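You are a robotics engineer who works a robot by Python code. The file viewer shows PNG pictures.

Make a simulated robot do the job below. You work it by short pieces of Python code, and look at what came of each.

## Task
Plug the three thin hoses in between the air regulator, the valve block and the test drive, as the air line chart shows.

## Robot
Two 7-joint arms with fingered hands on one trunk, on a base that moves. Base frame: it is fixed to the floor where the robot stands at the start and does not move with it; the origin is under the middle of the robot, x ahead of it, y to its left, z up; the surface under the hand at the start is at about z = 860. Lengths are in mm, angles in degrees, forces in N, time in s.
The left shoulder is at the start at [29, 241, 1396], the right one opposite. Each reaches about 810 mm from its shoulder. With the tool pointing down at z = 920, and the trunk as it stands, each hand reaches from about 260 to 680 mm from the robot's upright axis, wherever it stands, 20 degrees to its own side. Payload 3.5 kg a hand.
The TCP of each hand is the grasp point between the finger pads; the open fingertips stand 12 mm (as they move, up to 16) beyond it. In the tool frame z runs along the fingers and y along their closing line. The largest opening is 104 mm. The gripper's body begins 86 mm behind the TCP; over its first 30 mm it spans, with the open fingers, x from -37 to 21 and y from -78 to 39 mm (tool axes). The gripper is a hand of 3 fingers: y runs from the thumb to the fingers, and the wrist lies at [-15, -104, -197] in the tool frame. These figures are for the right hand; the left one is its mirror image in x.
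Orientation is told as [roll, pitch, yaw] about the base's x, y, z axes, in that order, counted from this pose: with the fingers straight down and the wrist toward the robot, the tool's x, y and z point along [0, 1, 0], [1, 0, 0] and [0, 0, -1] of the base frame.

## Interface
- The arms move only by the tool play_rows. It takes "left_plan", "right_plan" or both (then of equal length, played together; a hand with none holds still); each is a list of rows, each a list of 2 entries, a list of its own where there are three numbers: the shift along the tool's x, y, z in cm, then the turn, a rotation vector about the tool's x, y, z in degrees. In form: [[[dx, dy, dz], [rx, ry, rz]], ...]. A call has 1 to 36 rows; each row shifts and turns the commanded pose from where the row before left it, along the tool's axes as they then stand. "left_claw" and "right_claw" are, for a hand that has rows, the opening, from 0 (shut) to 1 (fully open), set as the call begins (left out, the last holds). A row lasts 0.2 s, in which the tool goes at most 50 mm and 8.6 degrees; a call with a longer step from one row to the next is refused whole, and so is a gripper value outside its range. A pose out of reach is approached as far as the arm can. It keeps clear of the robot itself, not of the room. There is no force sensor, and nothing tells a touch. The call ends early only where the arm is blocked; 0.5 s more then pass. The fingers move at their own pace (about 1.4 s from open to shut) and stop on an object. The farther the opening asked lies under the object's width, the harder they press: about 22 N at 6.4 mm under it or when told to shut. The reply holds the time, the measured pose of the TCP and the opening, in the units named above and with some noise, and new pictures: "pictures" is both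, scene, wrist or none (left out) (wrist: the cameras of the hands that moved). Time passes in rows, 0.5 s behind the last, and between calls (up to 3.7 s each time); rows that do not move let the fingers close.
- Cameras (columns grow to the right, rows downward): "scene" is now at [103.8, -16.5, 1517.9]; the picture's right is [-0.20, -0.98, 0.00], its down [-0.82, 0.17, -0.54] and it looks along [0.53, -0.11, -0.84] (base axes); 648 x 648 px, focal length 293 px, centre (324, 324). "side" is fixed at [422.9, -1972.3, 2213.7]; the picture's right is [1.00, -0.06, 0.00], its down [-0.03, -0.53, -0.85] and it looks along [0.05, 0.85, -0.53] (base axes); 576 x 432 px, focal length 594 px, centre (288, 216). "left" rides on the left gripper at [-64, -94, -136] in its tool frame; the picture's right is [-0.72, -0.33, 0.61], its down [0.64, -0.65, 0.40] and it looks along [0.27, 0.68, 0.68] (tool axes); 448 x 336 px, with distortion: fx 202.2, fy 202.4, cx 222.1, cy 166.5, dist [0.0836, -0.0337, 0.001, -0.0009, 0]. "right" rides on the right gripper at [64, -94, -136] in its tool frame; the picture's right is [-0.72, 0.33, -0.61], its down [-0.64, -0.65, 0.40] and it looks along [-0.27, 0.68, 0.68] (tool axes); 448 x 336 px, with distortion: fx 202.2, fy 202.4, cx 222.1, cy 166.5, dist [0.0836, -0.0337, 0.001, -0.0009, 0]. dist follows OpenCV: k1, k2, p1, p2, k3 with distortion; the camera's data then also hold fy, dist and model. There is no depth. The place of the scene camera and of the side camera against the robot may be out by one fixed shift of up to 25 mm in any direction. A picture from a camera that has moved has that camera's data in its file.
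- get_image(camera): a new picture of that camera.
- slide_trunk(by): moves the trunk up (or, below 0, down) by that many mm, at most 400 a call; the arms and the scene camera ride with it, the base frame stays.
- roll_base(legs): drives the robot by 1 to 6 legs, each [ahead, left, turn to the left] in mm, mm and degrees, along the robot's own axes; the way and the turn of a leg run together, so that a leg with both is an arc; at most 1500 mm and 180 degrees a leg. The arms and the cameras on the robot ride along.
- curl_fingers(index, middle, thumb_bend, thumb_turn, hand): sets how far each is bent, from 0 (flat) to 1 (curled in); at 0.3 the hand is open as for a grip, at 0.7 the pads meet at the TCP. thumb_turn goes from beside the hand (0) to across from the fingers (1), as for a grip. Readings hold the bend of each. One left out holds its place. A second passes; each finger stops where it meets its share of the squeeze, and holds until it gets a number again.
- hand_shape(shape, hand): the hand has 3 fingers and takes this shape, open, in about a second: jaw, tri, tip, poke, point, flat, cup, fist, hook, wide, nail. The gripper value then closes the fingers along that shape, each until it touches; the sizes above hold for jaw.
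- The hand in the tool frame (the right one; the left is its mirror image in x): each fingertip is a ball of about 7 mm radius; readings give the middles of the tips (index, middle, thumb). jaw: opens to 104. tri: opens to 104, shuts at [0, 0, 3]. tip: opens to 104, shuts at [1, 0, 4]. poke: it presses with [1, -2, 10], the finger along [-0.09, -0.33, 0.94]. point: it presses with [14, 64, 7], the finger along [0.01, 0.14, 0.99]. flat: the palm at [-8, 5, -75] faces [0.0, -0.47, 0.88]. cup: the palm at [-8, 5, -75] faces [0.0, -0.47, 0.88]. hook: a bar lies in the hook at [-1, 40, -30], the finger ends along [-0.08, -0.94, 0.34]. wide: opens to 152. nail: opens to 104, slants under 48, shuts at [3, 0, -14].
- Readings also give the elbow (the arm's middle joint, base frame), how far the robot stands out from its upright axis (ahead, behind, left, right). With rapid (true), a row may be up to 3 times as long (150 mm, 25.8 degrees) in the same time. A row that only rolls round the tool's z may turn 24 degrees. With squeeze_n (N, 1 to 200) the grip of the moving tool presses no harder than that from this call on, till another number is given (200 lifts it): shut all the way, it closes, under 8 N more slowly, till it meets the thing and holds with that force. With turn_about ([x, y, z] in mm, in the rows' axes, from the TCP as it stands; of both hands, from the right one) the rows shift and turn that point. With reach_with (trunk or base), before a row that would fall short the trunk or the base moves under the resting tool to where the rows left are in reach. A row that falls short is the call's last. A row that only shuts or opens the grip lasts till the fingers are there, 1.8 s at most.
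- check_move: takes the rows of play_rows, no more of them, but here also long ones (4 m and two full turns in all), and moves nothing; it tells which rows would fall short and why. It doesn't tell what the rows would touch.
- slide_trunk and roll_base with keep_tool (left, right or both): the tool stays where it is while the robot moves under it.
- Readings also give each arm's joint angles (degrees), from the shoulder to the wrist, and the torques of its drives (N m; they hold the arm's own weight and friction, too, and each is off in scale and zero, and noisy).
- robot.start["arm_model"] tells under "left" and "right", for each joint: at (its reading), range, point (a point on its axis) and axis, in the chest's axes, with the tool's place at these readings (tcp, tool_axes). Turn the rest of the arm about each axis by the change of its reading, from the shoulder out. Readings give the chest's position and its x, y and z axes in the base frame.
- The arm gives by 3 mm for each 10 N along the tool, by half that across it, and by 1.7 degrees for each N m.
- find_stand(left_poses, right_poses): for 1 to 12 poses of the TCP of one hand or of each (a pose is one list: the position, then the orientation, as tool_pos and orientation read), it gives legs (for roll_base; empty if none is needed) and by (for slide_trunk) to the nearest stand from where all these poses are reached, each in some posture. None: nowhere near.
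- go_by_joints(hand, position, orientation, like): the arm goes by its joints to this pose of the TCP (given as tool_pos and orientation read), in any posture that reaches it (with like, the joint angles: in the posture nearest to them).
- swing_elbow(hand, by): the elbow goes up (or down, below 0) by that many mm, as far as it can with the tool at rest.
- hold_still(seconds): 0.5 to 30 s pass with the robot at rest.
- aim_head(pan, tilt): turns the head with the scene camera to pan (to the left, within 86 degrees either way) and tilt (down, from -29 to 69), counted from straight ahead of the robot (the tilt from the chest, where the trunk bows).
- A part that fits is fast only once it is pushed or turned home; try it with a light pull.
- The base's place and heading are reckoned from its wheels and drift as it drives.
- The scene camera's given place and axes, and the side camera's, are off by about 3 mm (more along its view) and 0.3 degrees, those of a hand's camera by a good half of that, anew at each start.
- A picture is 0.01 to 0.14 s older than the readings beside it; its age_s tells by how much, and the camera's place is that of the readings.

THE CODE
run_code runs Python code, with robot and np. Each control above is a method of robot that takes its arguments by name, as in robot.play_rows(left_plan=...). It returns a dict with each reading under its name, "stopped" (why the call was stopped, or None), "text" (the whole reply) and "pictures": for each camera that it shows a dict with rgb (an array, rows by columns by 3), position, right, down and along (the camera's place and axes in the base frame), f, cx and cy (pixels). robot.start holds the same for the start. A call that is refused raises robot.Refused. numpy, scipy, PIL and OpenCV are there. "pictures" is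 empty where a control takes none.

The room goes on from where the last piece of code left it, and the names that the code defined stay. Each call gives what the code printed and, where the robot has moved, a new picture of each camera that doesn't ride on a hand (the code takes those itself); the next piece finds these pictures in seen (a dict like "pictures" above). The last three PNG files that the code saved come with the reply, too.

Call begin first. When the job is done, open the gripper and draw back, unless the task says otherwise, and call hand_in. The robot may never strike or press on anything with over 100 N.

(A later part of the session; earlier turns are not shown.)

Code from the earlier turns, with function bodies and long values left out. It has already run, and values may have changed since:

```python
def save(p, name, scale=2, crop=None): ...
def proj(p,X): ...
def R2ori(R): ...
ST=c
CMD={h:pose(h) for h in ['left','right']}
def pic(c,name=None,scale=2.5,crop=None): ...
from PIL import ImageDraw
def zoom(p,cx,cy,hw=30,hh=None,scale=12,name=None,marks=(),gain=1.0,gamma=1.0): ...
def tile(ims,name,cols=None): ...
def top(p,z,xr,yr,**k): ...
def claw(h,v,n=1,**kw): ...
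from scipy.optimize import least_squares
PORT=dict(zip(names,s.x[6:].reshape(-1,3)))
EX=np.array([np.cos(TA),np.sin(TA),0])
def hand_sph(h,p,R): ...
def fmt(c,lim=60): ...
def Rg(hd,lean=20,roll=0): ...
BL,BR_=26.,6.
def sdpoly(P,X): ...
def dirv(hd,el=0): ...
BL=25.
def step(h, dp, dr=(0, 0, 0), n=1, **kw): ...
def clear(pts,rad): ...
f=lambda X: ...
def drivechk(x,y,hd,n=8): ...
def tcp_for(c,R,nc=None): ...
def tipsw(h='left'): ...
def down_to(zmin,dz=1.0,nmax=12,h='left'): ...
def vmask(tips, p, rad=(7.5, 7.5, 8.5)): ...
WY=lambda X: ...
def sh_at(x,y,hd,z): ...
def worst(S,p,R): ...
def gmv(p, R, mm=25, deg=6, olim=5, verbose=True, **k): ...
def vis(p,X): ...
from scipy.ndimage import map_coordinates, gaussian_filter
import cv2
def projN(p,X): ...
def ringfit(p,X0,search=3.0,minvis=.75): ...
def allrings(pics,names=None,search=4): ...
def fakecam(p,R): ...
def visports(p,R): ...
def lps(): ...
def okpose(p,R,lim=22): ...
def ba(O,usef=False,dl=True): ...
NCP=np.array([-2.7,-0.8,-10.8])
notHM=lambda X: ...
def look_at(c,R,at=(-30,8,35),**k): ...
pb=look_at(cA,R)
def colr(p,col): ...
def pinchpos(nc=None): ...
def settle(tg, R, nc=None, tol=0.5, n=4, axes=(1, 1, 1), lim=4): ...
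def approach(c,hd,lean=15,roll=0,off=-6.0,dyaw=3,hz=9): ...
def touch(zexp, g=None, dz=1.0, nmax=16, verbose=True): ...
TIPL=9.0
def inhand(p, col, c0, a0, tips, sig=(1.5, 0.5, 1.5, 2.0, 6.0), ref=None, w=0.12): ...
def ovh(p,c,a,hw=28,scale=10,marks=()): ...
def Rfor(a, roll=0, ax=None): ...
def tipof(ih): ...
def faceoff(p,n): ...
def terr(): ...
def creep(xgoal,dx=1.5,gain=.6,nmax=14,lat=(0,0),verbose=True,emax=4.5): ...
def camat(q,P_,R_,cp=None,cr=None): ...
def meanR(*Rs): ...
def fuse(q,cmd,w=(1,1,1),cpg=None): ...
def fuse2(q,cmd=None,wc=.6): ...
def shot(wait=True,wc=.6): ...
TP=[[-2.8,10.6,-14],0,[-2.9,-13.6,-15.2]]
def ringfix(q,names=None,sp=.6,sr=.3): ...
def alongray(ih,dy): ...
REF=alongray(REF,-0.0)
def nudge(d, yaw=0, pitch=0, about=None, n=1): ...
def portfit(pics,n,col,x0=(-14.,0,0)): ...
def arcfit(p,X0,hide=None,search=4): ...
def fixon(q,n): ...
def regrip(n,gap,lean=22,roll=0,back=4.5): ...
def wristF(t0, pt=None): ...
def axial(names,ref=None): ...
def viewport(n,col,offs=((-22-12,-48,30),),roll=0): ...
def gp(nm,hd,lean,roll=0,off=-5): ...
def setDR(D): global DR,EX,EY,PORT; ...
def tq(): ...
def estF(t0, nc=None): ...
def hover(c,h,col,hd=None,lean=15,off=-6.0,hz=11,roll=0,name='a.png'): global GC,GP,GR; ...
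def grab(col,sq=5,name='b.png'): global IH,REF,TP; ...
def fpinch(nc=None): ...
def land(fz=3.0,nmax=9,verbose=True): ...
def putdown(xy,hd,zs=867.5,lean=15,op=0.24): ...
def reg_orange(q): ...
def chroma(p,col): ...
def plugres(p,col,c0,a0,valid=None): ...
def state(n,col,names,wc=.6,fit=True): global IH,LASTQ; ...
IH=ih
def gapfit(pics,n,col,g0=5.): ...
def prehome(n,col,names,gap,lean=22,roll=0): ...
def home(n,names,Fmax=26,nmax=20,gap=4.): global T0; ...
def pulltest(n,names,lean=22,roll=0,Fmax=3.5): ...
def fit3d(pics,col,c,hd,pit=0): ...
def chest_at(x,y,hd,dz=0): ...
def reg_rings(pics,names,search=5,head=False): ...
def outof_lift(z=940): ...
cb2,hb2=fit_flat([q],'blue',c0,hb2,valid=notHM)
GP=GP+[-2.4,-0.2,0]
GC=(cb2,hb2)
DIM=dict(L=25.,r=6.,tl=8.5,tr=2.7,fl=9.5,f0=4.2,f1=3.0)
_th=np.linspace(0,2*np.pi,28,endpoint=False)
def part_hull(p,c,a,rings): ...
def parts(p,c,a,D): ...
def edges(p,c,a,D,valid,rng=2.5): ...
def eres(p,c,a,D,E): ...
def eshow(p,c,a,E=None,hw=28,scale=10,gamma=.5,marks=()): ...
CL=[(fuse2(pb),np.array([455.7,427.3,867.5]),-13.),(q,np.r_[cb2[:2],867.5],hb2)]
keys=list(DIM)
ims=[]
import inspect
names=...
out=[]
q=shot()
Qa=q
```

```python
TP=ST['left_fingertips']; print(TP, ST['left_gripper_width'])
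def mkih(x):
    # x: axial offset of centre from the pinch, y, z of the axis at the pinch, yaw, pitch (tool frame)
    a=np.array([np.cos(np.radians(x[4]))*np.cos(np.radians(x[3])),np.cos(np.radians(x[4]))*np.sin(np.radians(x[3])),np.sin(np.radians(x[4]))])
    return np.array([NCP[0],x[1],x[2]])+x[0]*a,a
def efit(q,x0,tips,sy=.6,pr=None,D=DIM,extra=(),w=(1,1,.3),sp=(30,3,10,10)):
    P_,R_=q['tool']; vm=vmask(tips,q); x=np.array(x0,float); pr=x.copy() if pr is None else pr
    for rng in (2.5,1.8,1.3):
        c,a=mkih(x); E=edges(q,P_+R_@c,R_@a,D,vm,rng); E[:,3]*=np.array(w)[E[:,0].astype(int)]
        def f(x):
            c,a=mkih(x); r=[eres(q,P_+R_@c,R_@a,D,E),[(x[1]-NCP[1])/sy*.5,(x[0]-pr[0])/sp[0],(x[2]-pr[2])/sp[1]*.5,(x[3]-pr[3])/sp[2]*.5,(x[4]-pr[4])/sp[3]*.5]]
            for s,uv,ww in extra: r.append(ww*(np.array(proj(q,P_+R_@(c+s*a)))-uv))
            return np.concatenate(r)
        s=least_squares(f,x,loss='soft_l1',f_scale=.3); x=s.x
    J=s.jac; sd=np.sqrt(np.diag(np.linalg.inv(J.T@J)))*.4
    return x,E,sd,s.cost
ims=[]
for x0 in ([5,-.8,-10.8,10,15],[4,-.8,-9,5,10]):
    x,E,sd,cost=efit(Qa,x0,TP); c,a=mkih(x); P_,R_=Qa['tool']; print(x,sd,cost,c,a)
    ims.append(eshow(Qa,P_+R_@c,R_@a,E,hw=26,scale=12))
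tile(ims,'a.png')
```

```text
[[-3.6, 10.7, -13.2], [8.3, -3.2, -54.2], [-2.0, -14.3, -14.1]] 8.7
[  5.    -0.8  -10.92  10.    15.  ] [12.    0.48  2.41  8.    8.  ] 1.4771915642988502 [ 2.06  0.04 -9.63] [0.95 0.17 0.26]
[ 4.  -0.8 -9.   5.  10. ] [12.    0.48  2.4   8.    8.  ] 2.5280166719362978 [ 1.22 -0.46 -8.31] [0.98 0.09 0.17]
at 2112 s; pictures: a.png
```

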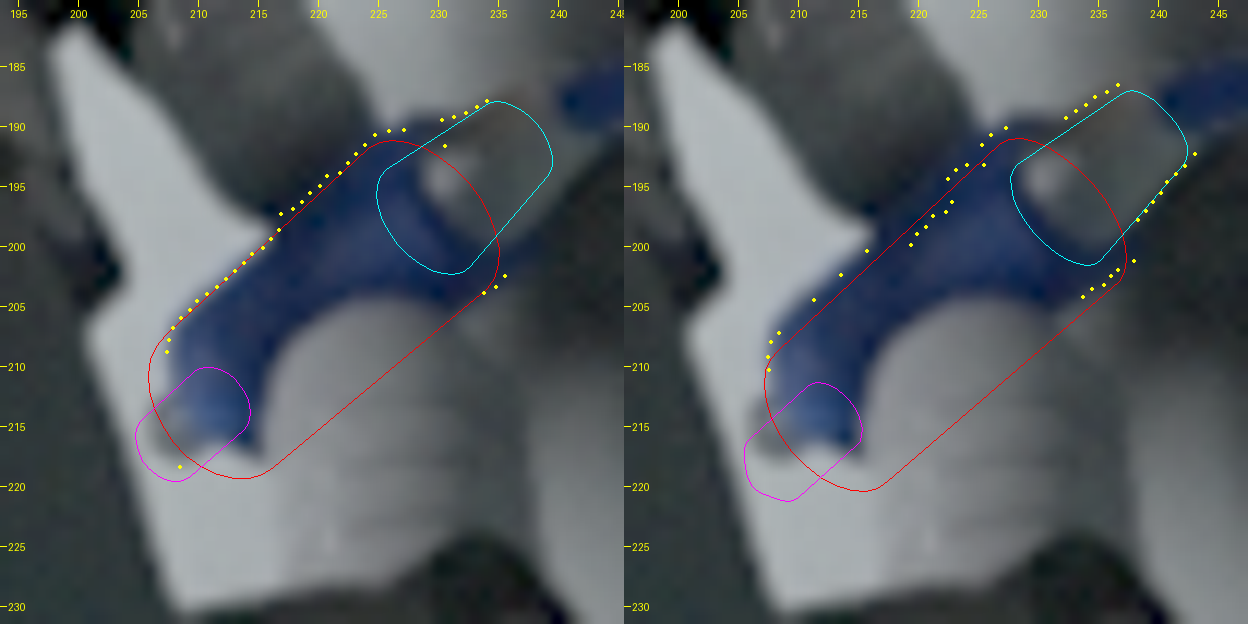

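```python
def part_hull(p,c,a,rings):
    u=np.cross(a,[0.1,0.2,1.]); u/=np.linalg.norm(u); v=np.cross(a,u); Cc=np.outer(np.cos(_th),u)+np.outer(np.sin(_th),v)
    X=np.vstack([c+s*a+r*Cc for s,r in rings]); U=np.array(proj(p,X),float); return U[cv2.convexHull(U.astype(np.float32),returnPoints=False).ravel()]
ims=[]
for x0 in ([3,-.8,-10.8,10,15],[2,-.8,-10,15,10]):
    x,E,sd,cost=efit(Qa,x0,TP); c,a=mkih(x); P_,R_=Qa['tool']; print(x,sd,cost,c,a)
    ims.append(eshow(Qa,P_+R_@c,R_@a,E,hw=26,scale=12))
tile(ims,'a.png')
```

```text
[  1.76  -0.83 -10.95  10.14  13.43] [0.46 0.45 0.58 1.18 1.58] 0.7097537167019342 [ -1.02  -0.53 -10.54] [0.96 0.17 0.23]
[  1.67  -0.82 -10.9    9.8   12.82] [0.43 0.45 0.58 1.15 1.54] 0.6078869192963092 [ -1.09  -0.54 -10.53] [0.96 0.17 0.22]
at 2112 s; pictures: a.png
```

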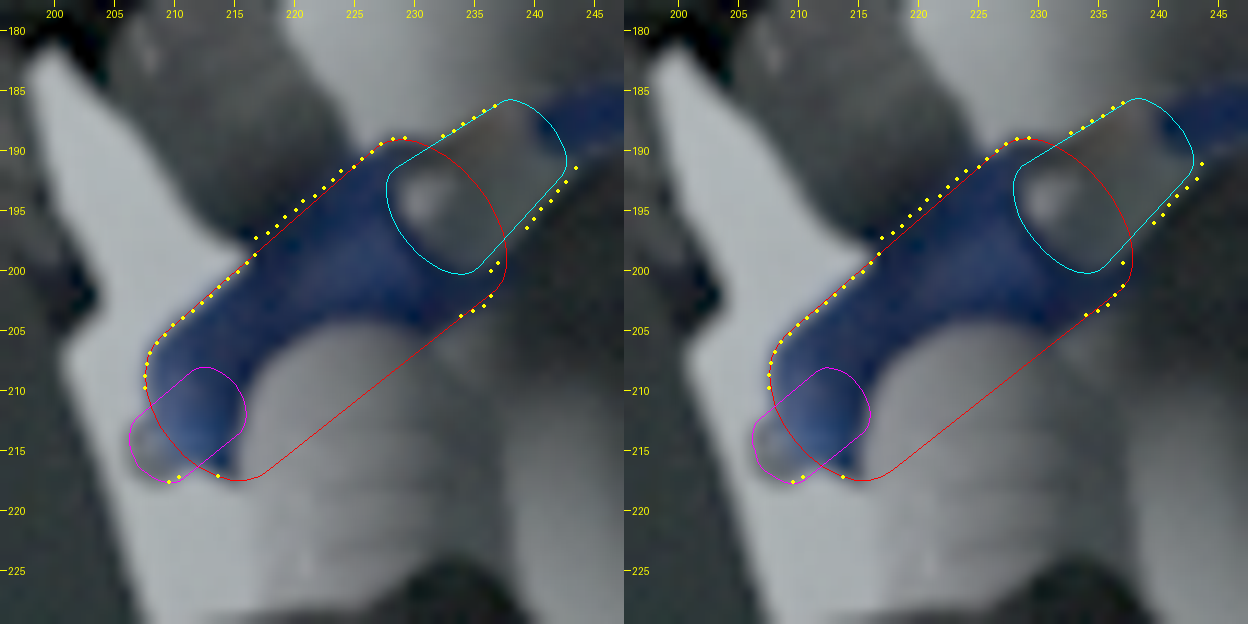

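```python
XIH=x.copy(); IH=(*mkih(x),x); REF=IH[:2]
for k,v in globals().items():
    if isinstance(v,dict) and 'drive' in v: print(k,{kk:(np.round(np.min(vv,0)),np.round(np.max(vv,0))) if hasattr(vv,'shape') else type(vv) for kk,vv in v.items()})
R=Rfor(IH[1],15); print(R2ori(R)); print(fmt(clear(*hand_sph('left',tcp_for(PORT['LIFT']+4*EX,R,tipof(IH)),R)),60))
```

```text
OB {'chart': (array([ 309., -264.,  862.]), array([ 503.,  177., 1210.])), 'sign2': (array([ 510., -485.,  862.]), array([ 690.,  -47., 1127.])), 'drive': (array([581.,  -7., 860.]), array([648., 101., 976.])), 'valve': (array([595., 179., 860.]), array([669., 354., 962.])), 'reg': (array([611., 421., 860.]), array([675., 485., 980.])), 'pink': (array([753., 147., 860.]), array([807., 201., 995.])), 'bluecan': (array([ 308., -540.,  860.]), array([ 366., -482.,  995.])), 'lamp': (array([ 503., -523., 1695.]), array([ 660.,  431., 1730.]))}
KD {'chart': <class 'scipy.spatial._ckdtree.cKDTree'>, 'sign2': <class 'scipy.spatial._ckdtree.cKDTree'>, 'drive': <class 'scipy.spatial._ckdtree.cKDTree'>, 'valve': <class 'scipy.spatial._ckdtree.cKDTree'>, 'reg': <class 'scipy.spatial._ckdtree.cKDTree'>, 'pink': <class 'scipy.spatial._ckdtree.cKDTree'>, 'bluecan': <class 'scipy.spatial._ckdtree.cKDTree'>, 'lamp': <class 'scipy.spatial._ckdtree.cKDTree'>}
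cl {'chart': <class 'float'>, 'sign2': <class 'float'>, 'drive': <class 'float'>, 'valve': <class 'float'>, 'reg': <class 'float'>, 'pink': <class 'float'>, 'bluecan': <class 'float'>, 'lamp': <class 'float'>, 'lwall': <class 'float'>, 'bwall': <class 'float'>}
[ 10.46 -14.79 -80.22]
{'chart': 21, 'sign2': 24, 'drive': -5, 'table': 45}
at 2112 s; pictures: none, as the robot has not moved
```

```python
for xy in [(425,295),(440,285),(450,280),(470,278),(490,275)]:
    for hd in (10,0):
        R=Rg(hd,14); print(xy,hd,fmt(clear(*hand_sph('left',tcp_for([*xy,866],R,NCP),R)),60), fmt(clear(*hand_sph('left',tcp_for([*xy,905],R,NCP),R)),60))
im=top(Qa,863,(380,580),(240,420),s=4,gamma=.6) 
im.save('a.png')
```

```text
(425, 295) 10 {'table': 14} {'table': 53}
(425, 295) 0 {'table': 14} {'table': 53}
(440, 285) 10 {'table': 14} {'table': 53}
(440, 285) 0 {'table': 14} {'table': 53}
(450, 280) 10 {'chart': 59, 'table': 14} {'chart': 59, 'table': 53}
(450, 280) 0 {'chart': 59, 'table': 14} {'chart': 59, 'table': 53}
(470, 278) 10 {'chart': 57, 'table': 14} {'chart': 58, 'table': 53}
(470, 278) 0 {'chart': 57, 'table': 14} {'chart': 57, 'table': 53}
(490, 275) 10 {'chart': 58, 'valve': 50, 'table': 14} {'valve': 54, 'table': 53}
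(490, 275) 0 {'chart': 56, 'valve': 50, 'table': 14} {'chart': 58, 'valve': 58, 'table': 53}
at 2112 s; pictures: a.png
```

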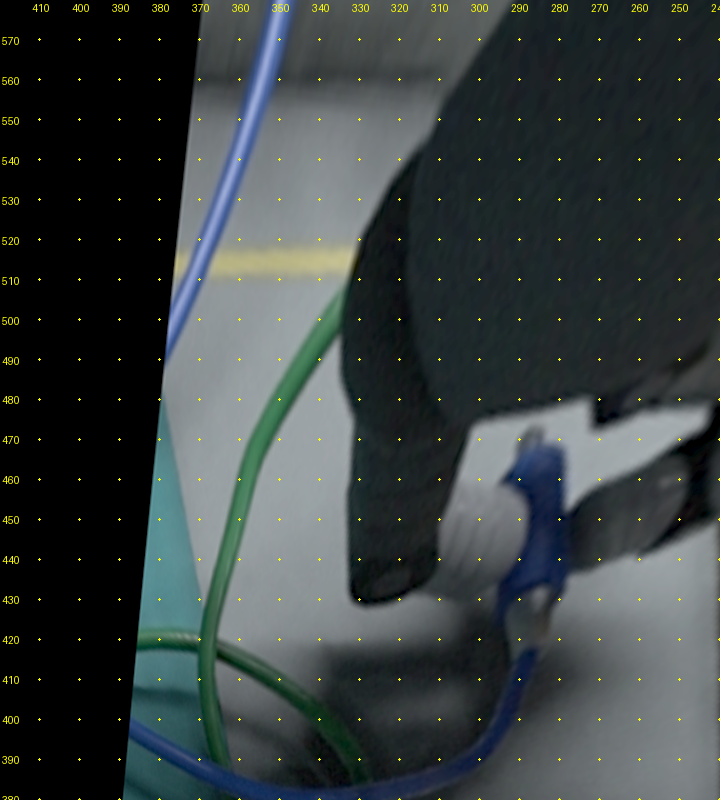

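```python
R=Rfor(IH[1],0,ax=dirv(0)); print(R2ori(R))
gmv(tcp_for([445,280,884],R,IH[0]),R,mm=12,verbose=False)
gmv(tcp_for([445,280,866.8],R,IH[0]),R,mm=5,verbose=False)
print(fpinch(IH[0])); claw('left',0.22); q=shot(); step('left',[0,0,14],n=3); q2=shot()
def ffit(q,c,hd,tips=None,z=None,valid=None,D=DIM,w=(1,1,.3)):
    vm=valid or vmask(tips or q['tips'],q); z=c[2] if z is None else z; x=np.array([c[0],c[1],hd],float)
    mk=lambda x:(np.array([x[0],x[1],z]),dirv(x[2]))
    for rng in (3,2.2,1.6,1.3):
        E=edges(q,*mk(x),D,vm,rng); E[:,3]*=np.array(w)[E[:,0].astype(int)]; x0=x.copy()
        s=least_squares(lambda d:np.r_[eres(q,*mk(x0+d),D,E),d*[.03,.03,.01]],np.zeros(3),loss='soft_l1',f_scale=.3); x=x0+s.x
    return mk(x)[0],x[2],E
ims=[]
for qq in (q,q2):
    c,h,E=ffit(qq,[445,280,866],0); print(c,h); ims.append(eshow(qq,c,dirv(h),E,hw=30,scale=10))
tile(ims,'a.png')
```

```text
[ 13.    -0.   -80.45]
[444.9  281.01 867.83]
[448.2  279.44 866.  ] 1.8178160283913283
[447.54 280.02 866.  ] 0.4103484962367066
at 2118 s; pictures: scene, side, a.png
```

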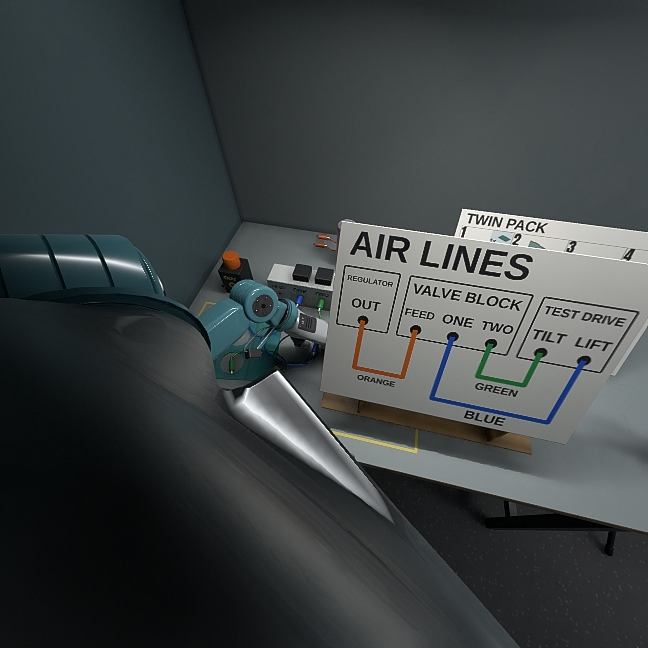

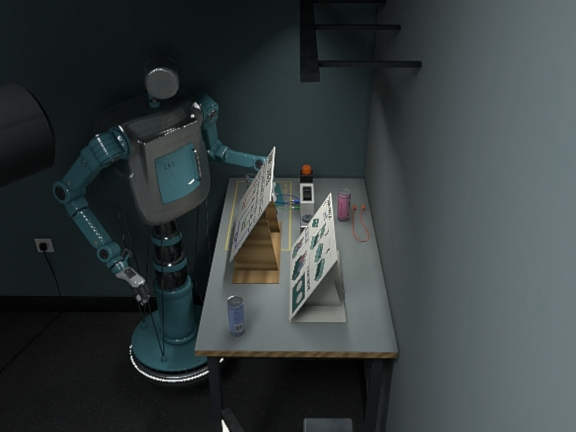

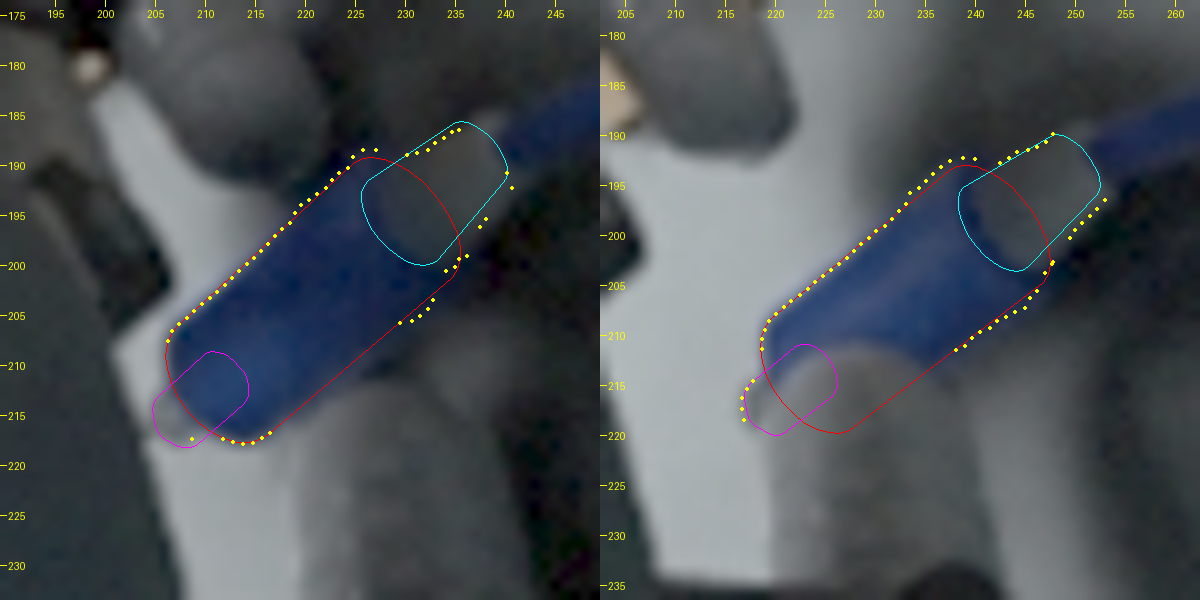

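```python
def hover2(c,h,hd=None,lean=15,off=-6.5,hz=12,roll=0,name='a.png',first=True):
    global GP,GR,GC
    R=Rg(h+3 if hd is None else hd,lean,roll); g=np.array(c)+off*dirv(h)
    if first: gmv(tcp_for(g+[0,0,45],R,NCP),R,verbose=False)
    gmv(tcp_for(g+[0,0,hz],R,NCP),R,mm=10,verbose=first)
    q=shot(); c2,h2,E=ffit(q,c,h); P_,R_=q['tool']
    g=c2+off*dirv(h2); e=g-(P_+R_@NCP); print('plug',c2,round(h2,1),'pinch->goal',e,'cmd-P',q['cmd']-P_)
    GP=CMD['left'][0]+e; GR=R; GC=(c2,h2)
    eshow(q,c2,dirv(h2),E,hw=36,scale=9,marks=[proj(q,P_+R_@np.array(t)) for t in ST['left_fingertips']]).save(name)
def ih2x(c,a):
    s=(c[0]-NCP[0])/a[0]; p=c-s*a; return np.array([s,p[1],p[2],np.degrees(np.arctan2(a[1],a[0])),np.degrees(np.arcsin(a[2]))])
def refit(q,show=True,sp=(30,2,10,6)):
    global IH,XIH
    x,E,sd,cost=efit(q,XIH,q.get('tips',TP),sp=sp); XIH=x; IH=(*mkih(x),x); P_,R_=q['tool']
    print('  in hand',x,'sd',sd,'n',len(E),'cost',round(cost,2))
    return eshow(q,P_+R_@IH[0],R_@IH[1],E,hw=28,scale=9)
def grab2(sq=5,name='b.png'):
    global REF,IH,TP,XIH
    claw('left',0.0,squeeze_n=sq); q=shot(wc=0); TP=ST['left_fingertips']; P_,R_=q['tool']
    XIH=ih2x(R_.T@(GC[0]-P_),R_.T@dirv(GC[1])); print('closed w',ST['left_gripper_width'],'prior',XIH,'tips',TP[0],TP[2]); XIH[1]=NCP[1]
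    i1=refit(q); step('left',[0,0,16],n=3); q2=shot(); TP=ST['left_fingertips']; i2=refit(q2); print('lifted w',ST['left_gripper_width'])
    REF=IH[:2]; tile([i1,i2],name)
hover2(np.array([447.2,280.2,866.]),1.,first=False)
```

```text
plug [448.4 279.1 866. ] 0.2 pinch->goal [  1.34  -2.07 -12.34] cmd-P [ 0.12 -1.03 -0.35]
at 2120 s; pictures: scene, side, a.png
```

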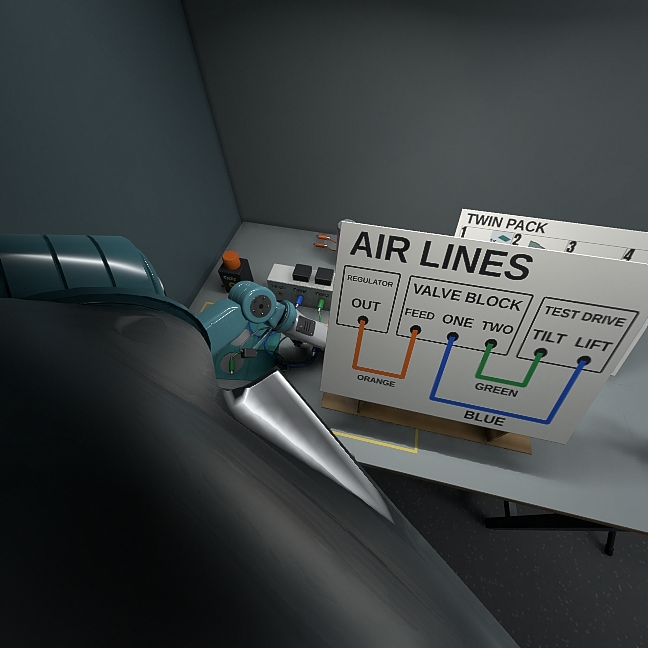

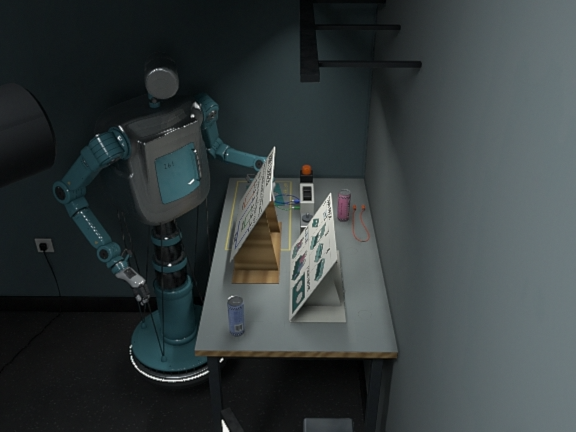

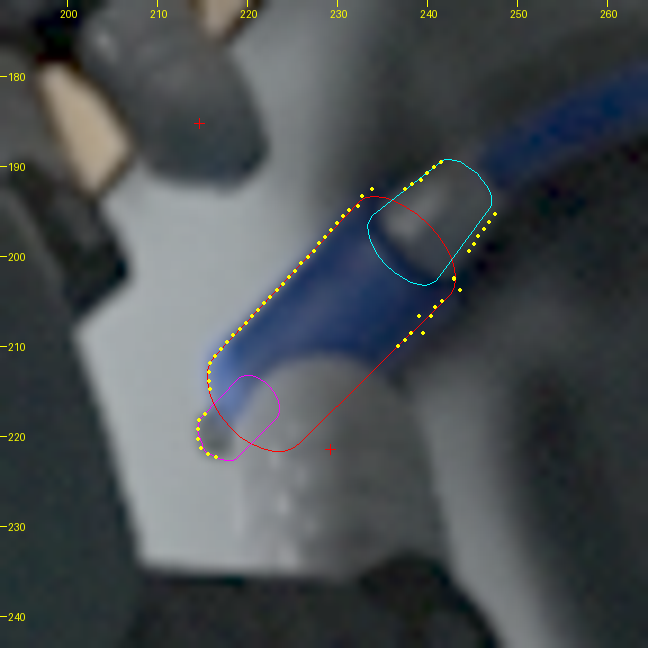

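```python
GP=GP+[-1.4,1.3,1.0]; GC=(np.array([447.0,280.4,867.0]),0.5)
ok=land(); print(ok)
if ok: grab2()
```

```text
dz 0.5 pinch [440.61 280.77 867.61] F [-0.09 -0.34  0.29]
   dz -0.5 pinch [440.68 279.84 867.06] F [-1.66  0.27 -0.32]
   dz -1.5 pinch [440.77 279.66 866.84] F [-0.81 -0.72 -3.3 ]
True
closed w 8.3 prior [  6.39  -1.77 -11.06   3.64  15.08] tips [-4.6, 8.1, -13.9] [-1.8, -15.8, -16.1]
  in hand [  7.31  -0.88 -10.19   6.51  15.43] sd [0.89 0.47 0.6  2.32 2.47] n 44 cost 0.33
  in hand [  6.44  -1.94 -10.14   4.58  13.29] sd [1.   1.07 1.3  2.52 2.93] n 47 cost 1.54
lifted w 9.0
at 2127 s; pictures: scene, side, b.png
```

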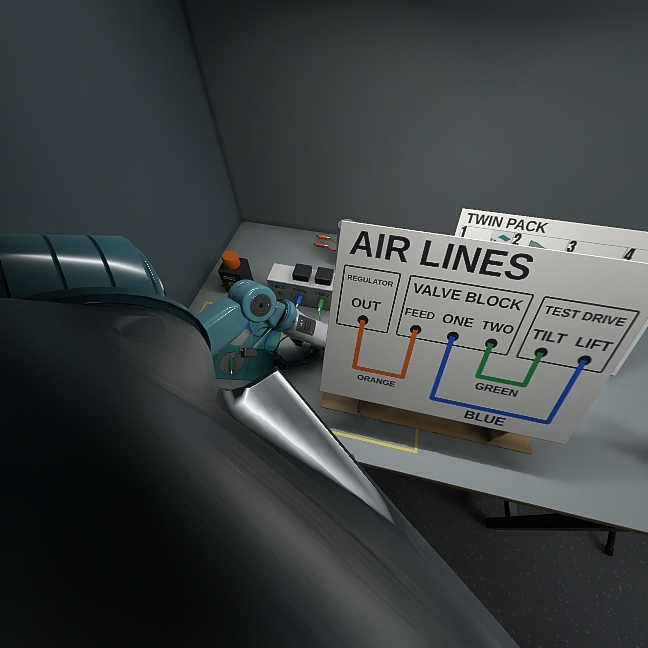

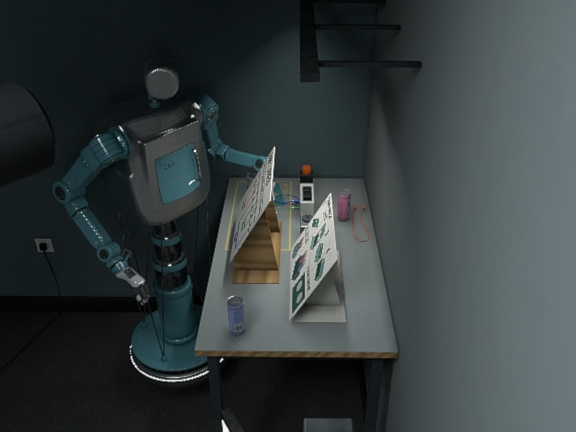

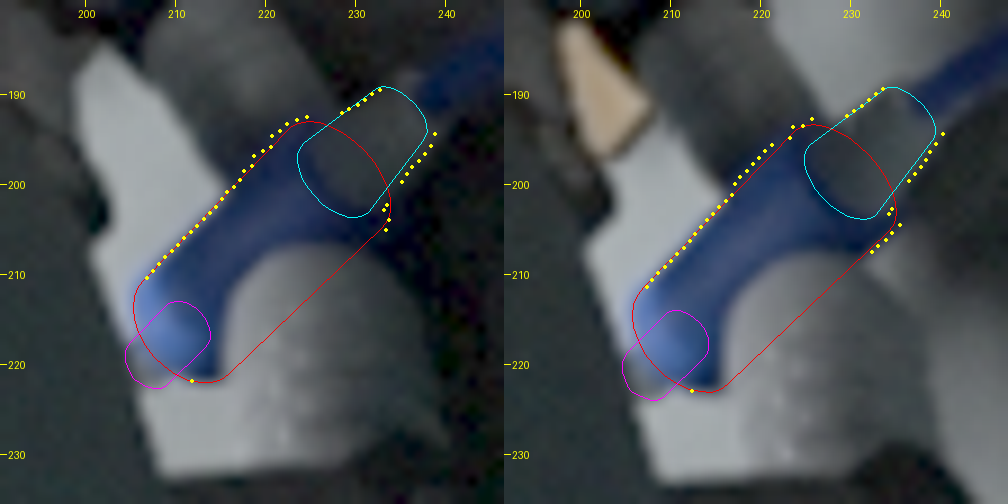

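```python
def efit(q,x0,tips,sy=.6,pr=None,D=DIM,extra=(),w=(1,1,.3),sp=(30,3,10,10)):
    P_,R_=q['tool']; vm=vmask(tips,q); x=np.array(x0,float); pr=x.copy() if pr is None else pr; y0=(tips[0][1]+tips[2][1])/2+1.0
    for rng in (2.5,1.8,1.3):
        c,a=mkih(x); E=edges(q,P_+R_@c,R_@a,D,vm,rng); E[:,3]*=np.array(w)[E[:,0].astype(int)]
        def f(x):
            c,a=mkih(x); r=[eres(q,P_+R_@c,R_@a,D,E),[(x[1]-y0)/sy*.5,(x[0]-pr[0])/sp[0],(x[2]-pr[2])/sp[1]*.5,(x[3]-pr[3])/sp[2]*.5,(x[4]-pr[4])/sp[3]*.5]]
            for s,uv,ww in extra: r.append(ww*(np.array(proj(q,P_+R_@(c+s*a)))-uv))
            return np.concatenate(r)
        s=least_squares(f,x,loss='soft_l1',f_scale=.3); x=s.x
    J=s.jac; sd=np.sqrt(np.diag(np.linalg.inv(J.T@J)))*.4
    return x,E,sd,s.cost
XIH=np.array([6.4,-2.5,-11,4,14.]); q=shot(); print(q['tips']); i1=refit(q)
R=Rfor(IH[1],15); print(R2ori(R))
gmv(tcp_for([480,275,935],Rg(4,14,8),NCP),Rg(4,14,8),mm=14,verbose=False)
gmv(tcp_for([522,232,955],R,NCP),R,mm=14)
q=shot(); i2=refit(q); tile([i1,i2],'b.png'); save(q,'a.png',2)
```

```text
[[-4.4, 7.0, -12.8], [8.1, -3.2, -54.1], [-1.1, -17.3, -15.6]]
  in hand [  3.82  -4.32 -13.09   4.3   13.75] sd [0.57 0.52 0.65 1.89 2.25] n 50 cost 1.31
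[ 12.67 -14.96 -85.78]
at [526.5, 231.3, 945.0] [12.5, -14.8, -85.7] q [-10.0, 28.7, 20.1, 107.4, 70.8, -65.2, -65.5] elb [232.4, 492.8, 1074.3] arm {} hand path {} t 2132.6
  in hand [  4.18  -4.32 -13.01   5.24  14.49] sd [0.44 0.48 0.61 1.59 1.79] n 49 cost 0.66
at 2133 s; pictures: scene, side, b.png, a.png
```

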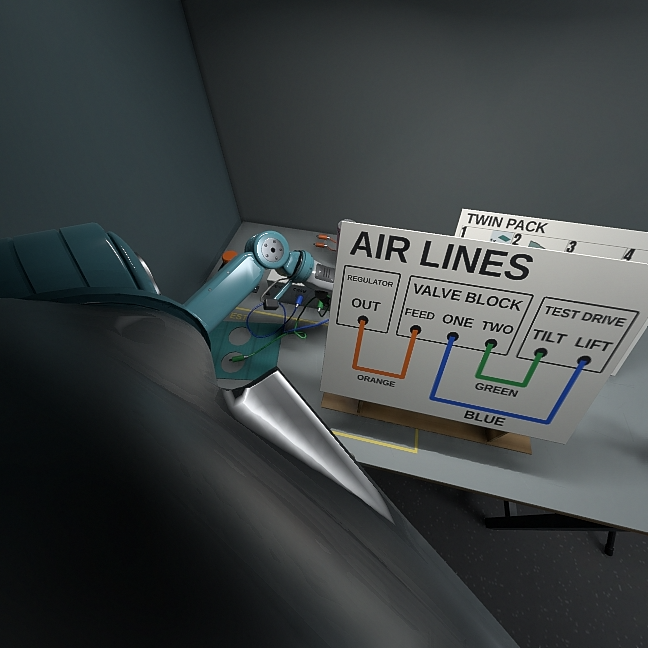

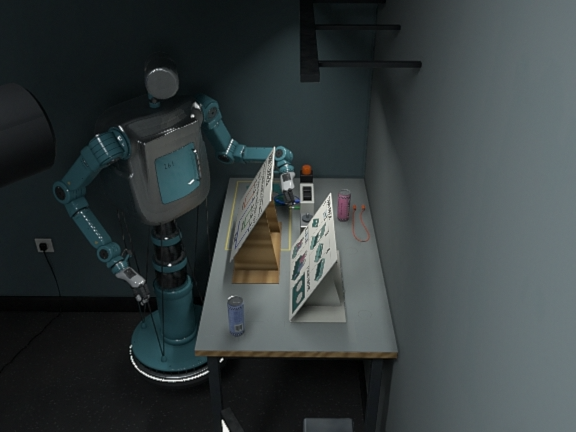

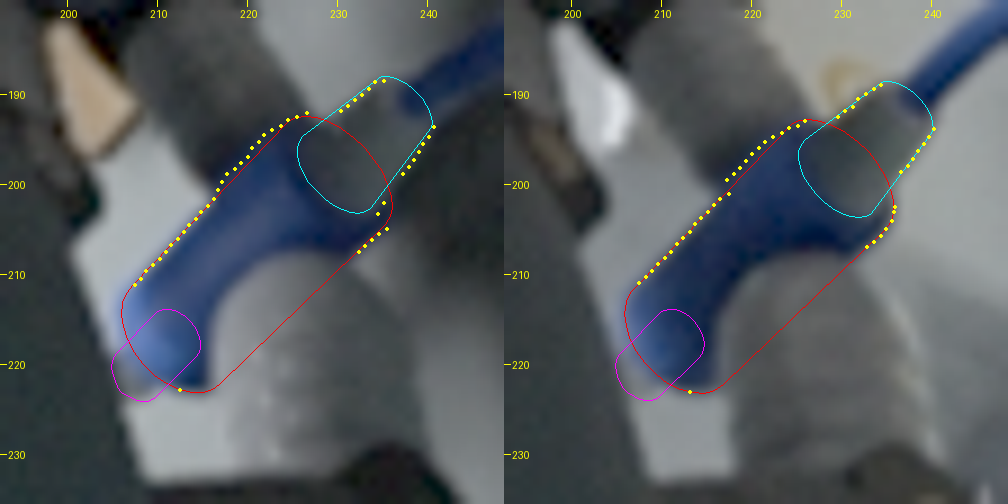

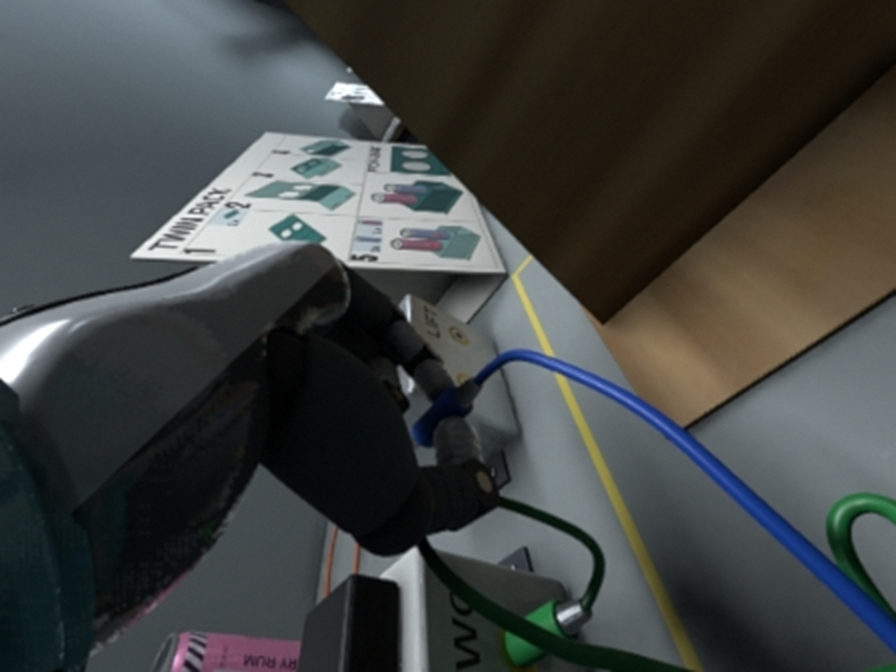

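```python
zoom(q,250,265,75,scale=6,gamma=.5).save('a.png')
zoom(seen['scene'],280,320,60,scale=8,gamma=.7).save('b.png')
zoom(seen['side'],292,195,26,scale=16,gamma=.7).save('c.png')
```

```text
at 2133 s; pictures: a.png, b.png, c.png
```

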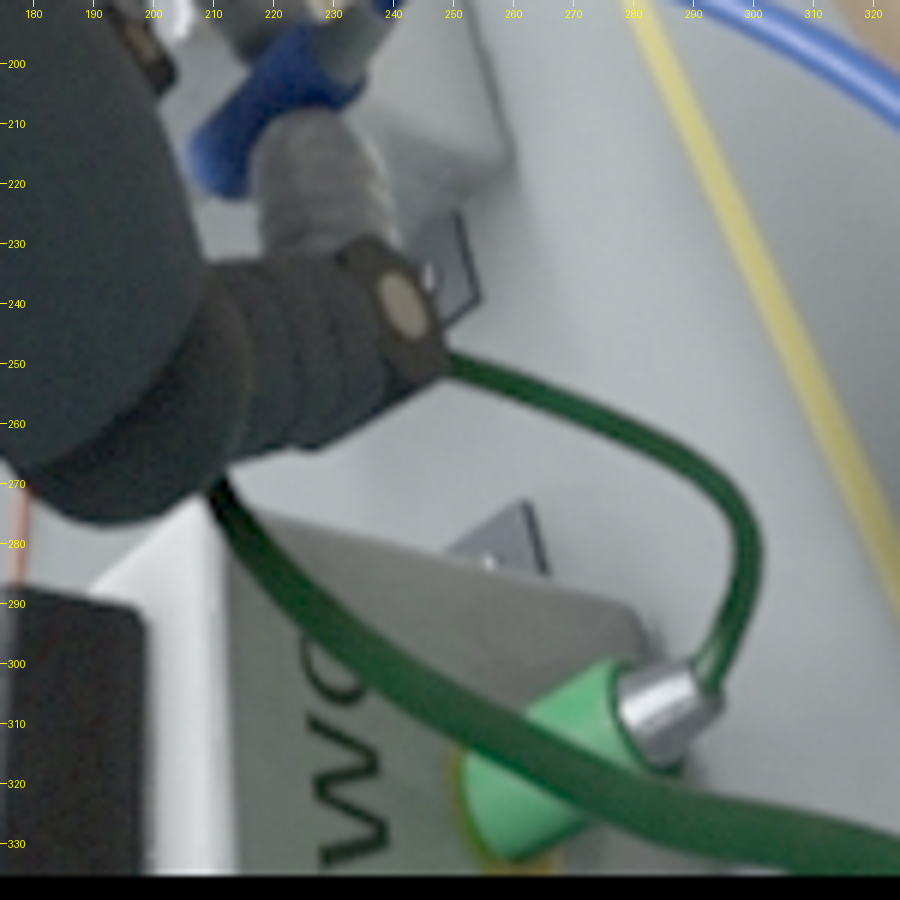

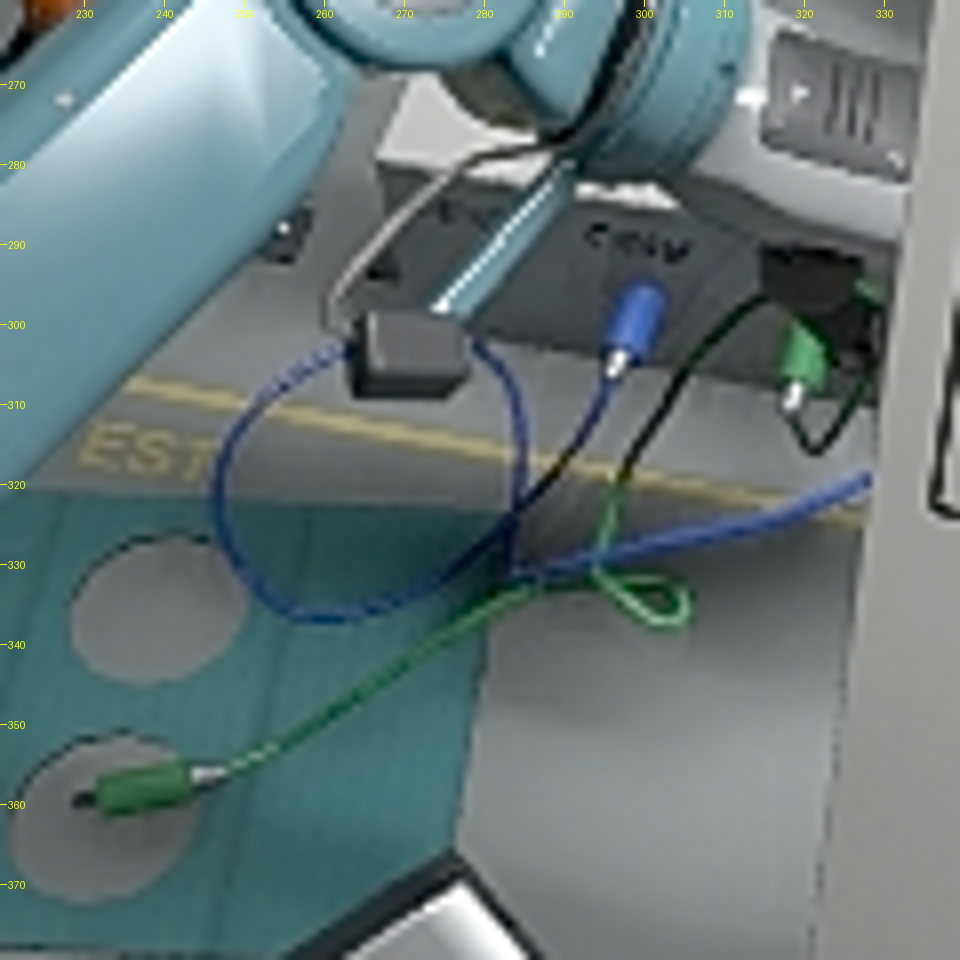

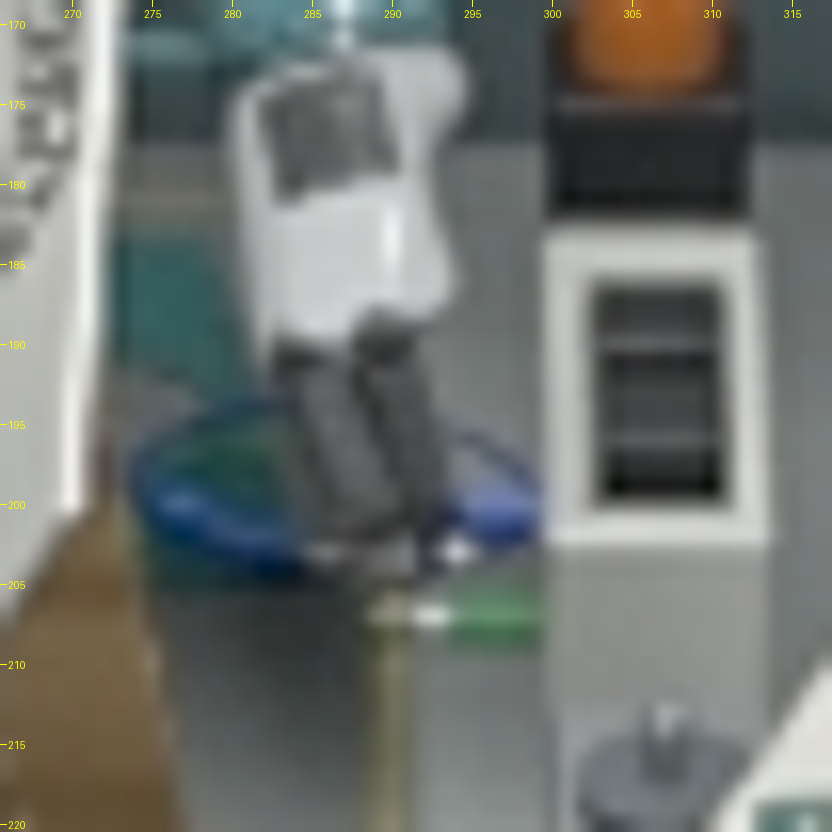

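```python
gmv(tcp_for([490,266,940],Rg(4,14,8),NCP),Rg(4,14,8),mm=12,verbose=False); q1=shot(); s1=pic('scene')
gmv(tcp_for([455,276,905],Rg(4,14,3),NCP),Rg(4,14,3),mm=12,verbose=False); q2=shot(); s2=pic('scene')
tile([zoom(q1,260,245,90,scale=3,gamma=.5),zoom(s1,290,320,45,scale=6,gamma=.6),zoom(q2,260,245,90,scale=3,gamma=.5),zoom(s2,290,330,45,scale=6,gamma=.6)],'a.png',2)
```

```text
at 2139 s; pictures: scene, side, a.png
```

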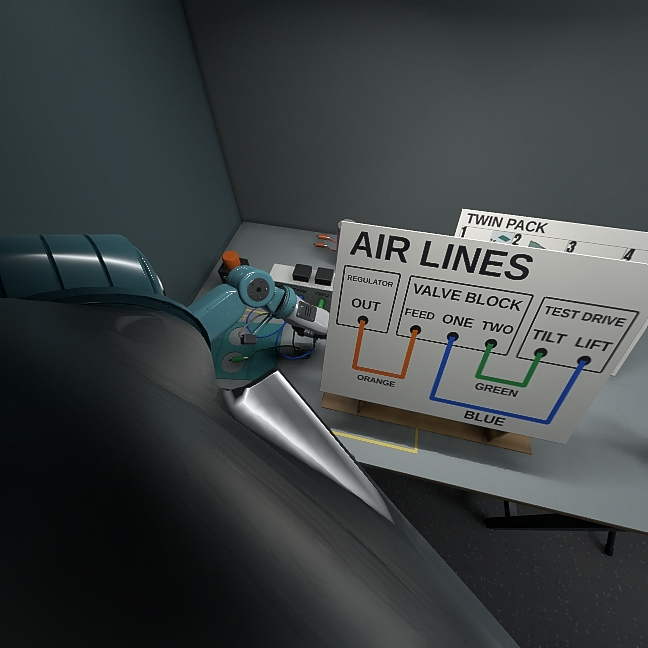

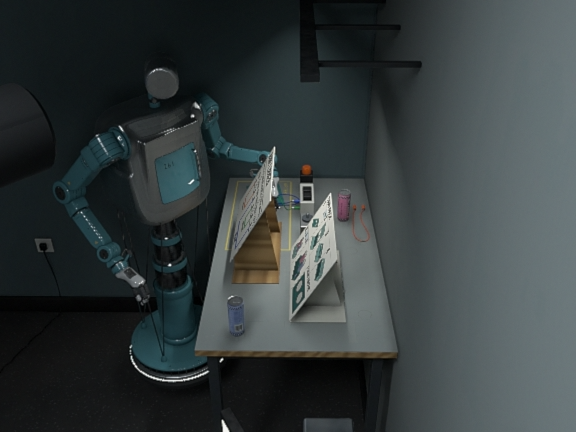

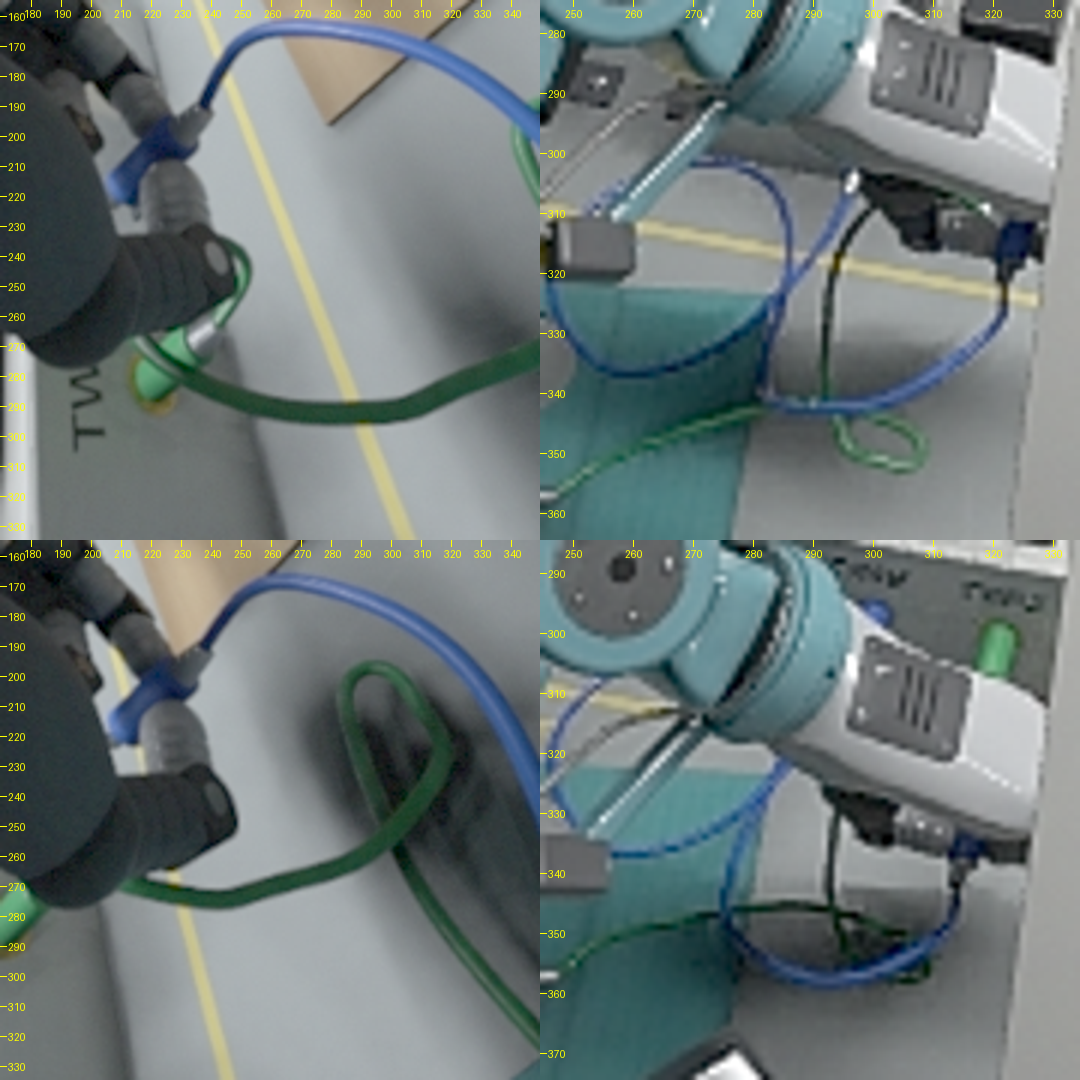

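```python
gmv(tcp_for([425,272,900],Rg(4,14,3),NCP),Rg(4,14,3),mm=10,verbose=False); q1=shot(); s1=pic('scene')
gmv(tcp_for([420,275,950],Rg(4,14,3),NCP),Rg(4,14,3),mm=10,verbose=False); q2=shot(); s2=pic('scene')
tile([zoom(q1,260,245,90,scale=3,gamma=.5),zoom(s1,290,330,45,scale=6,gamma=.6),zoom(q2,260,245,90,scale=3,gamma=.5),zoom(s2,290,330,45,scale=6,gamma=.6)],'a.png',2)
```

```text
at 2144 s; pictures: scene, side, a.png
```

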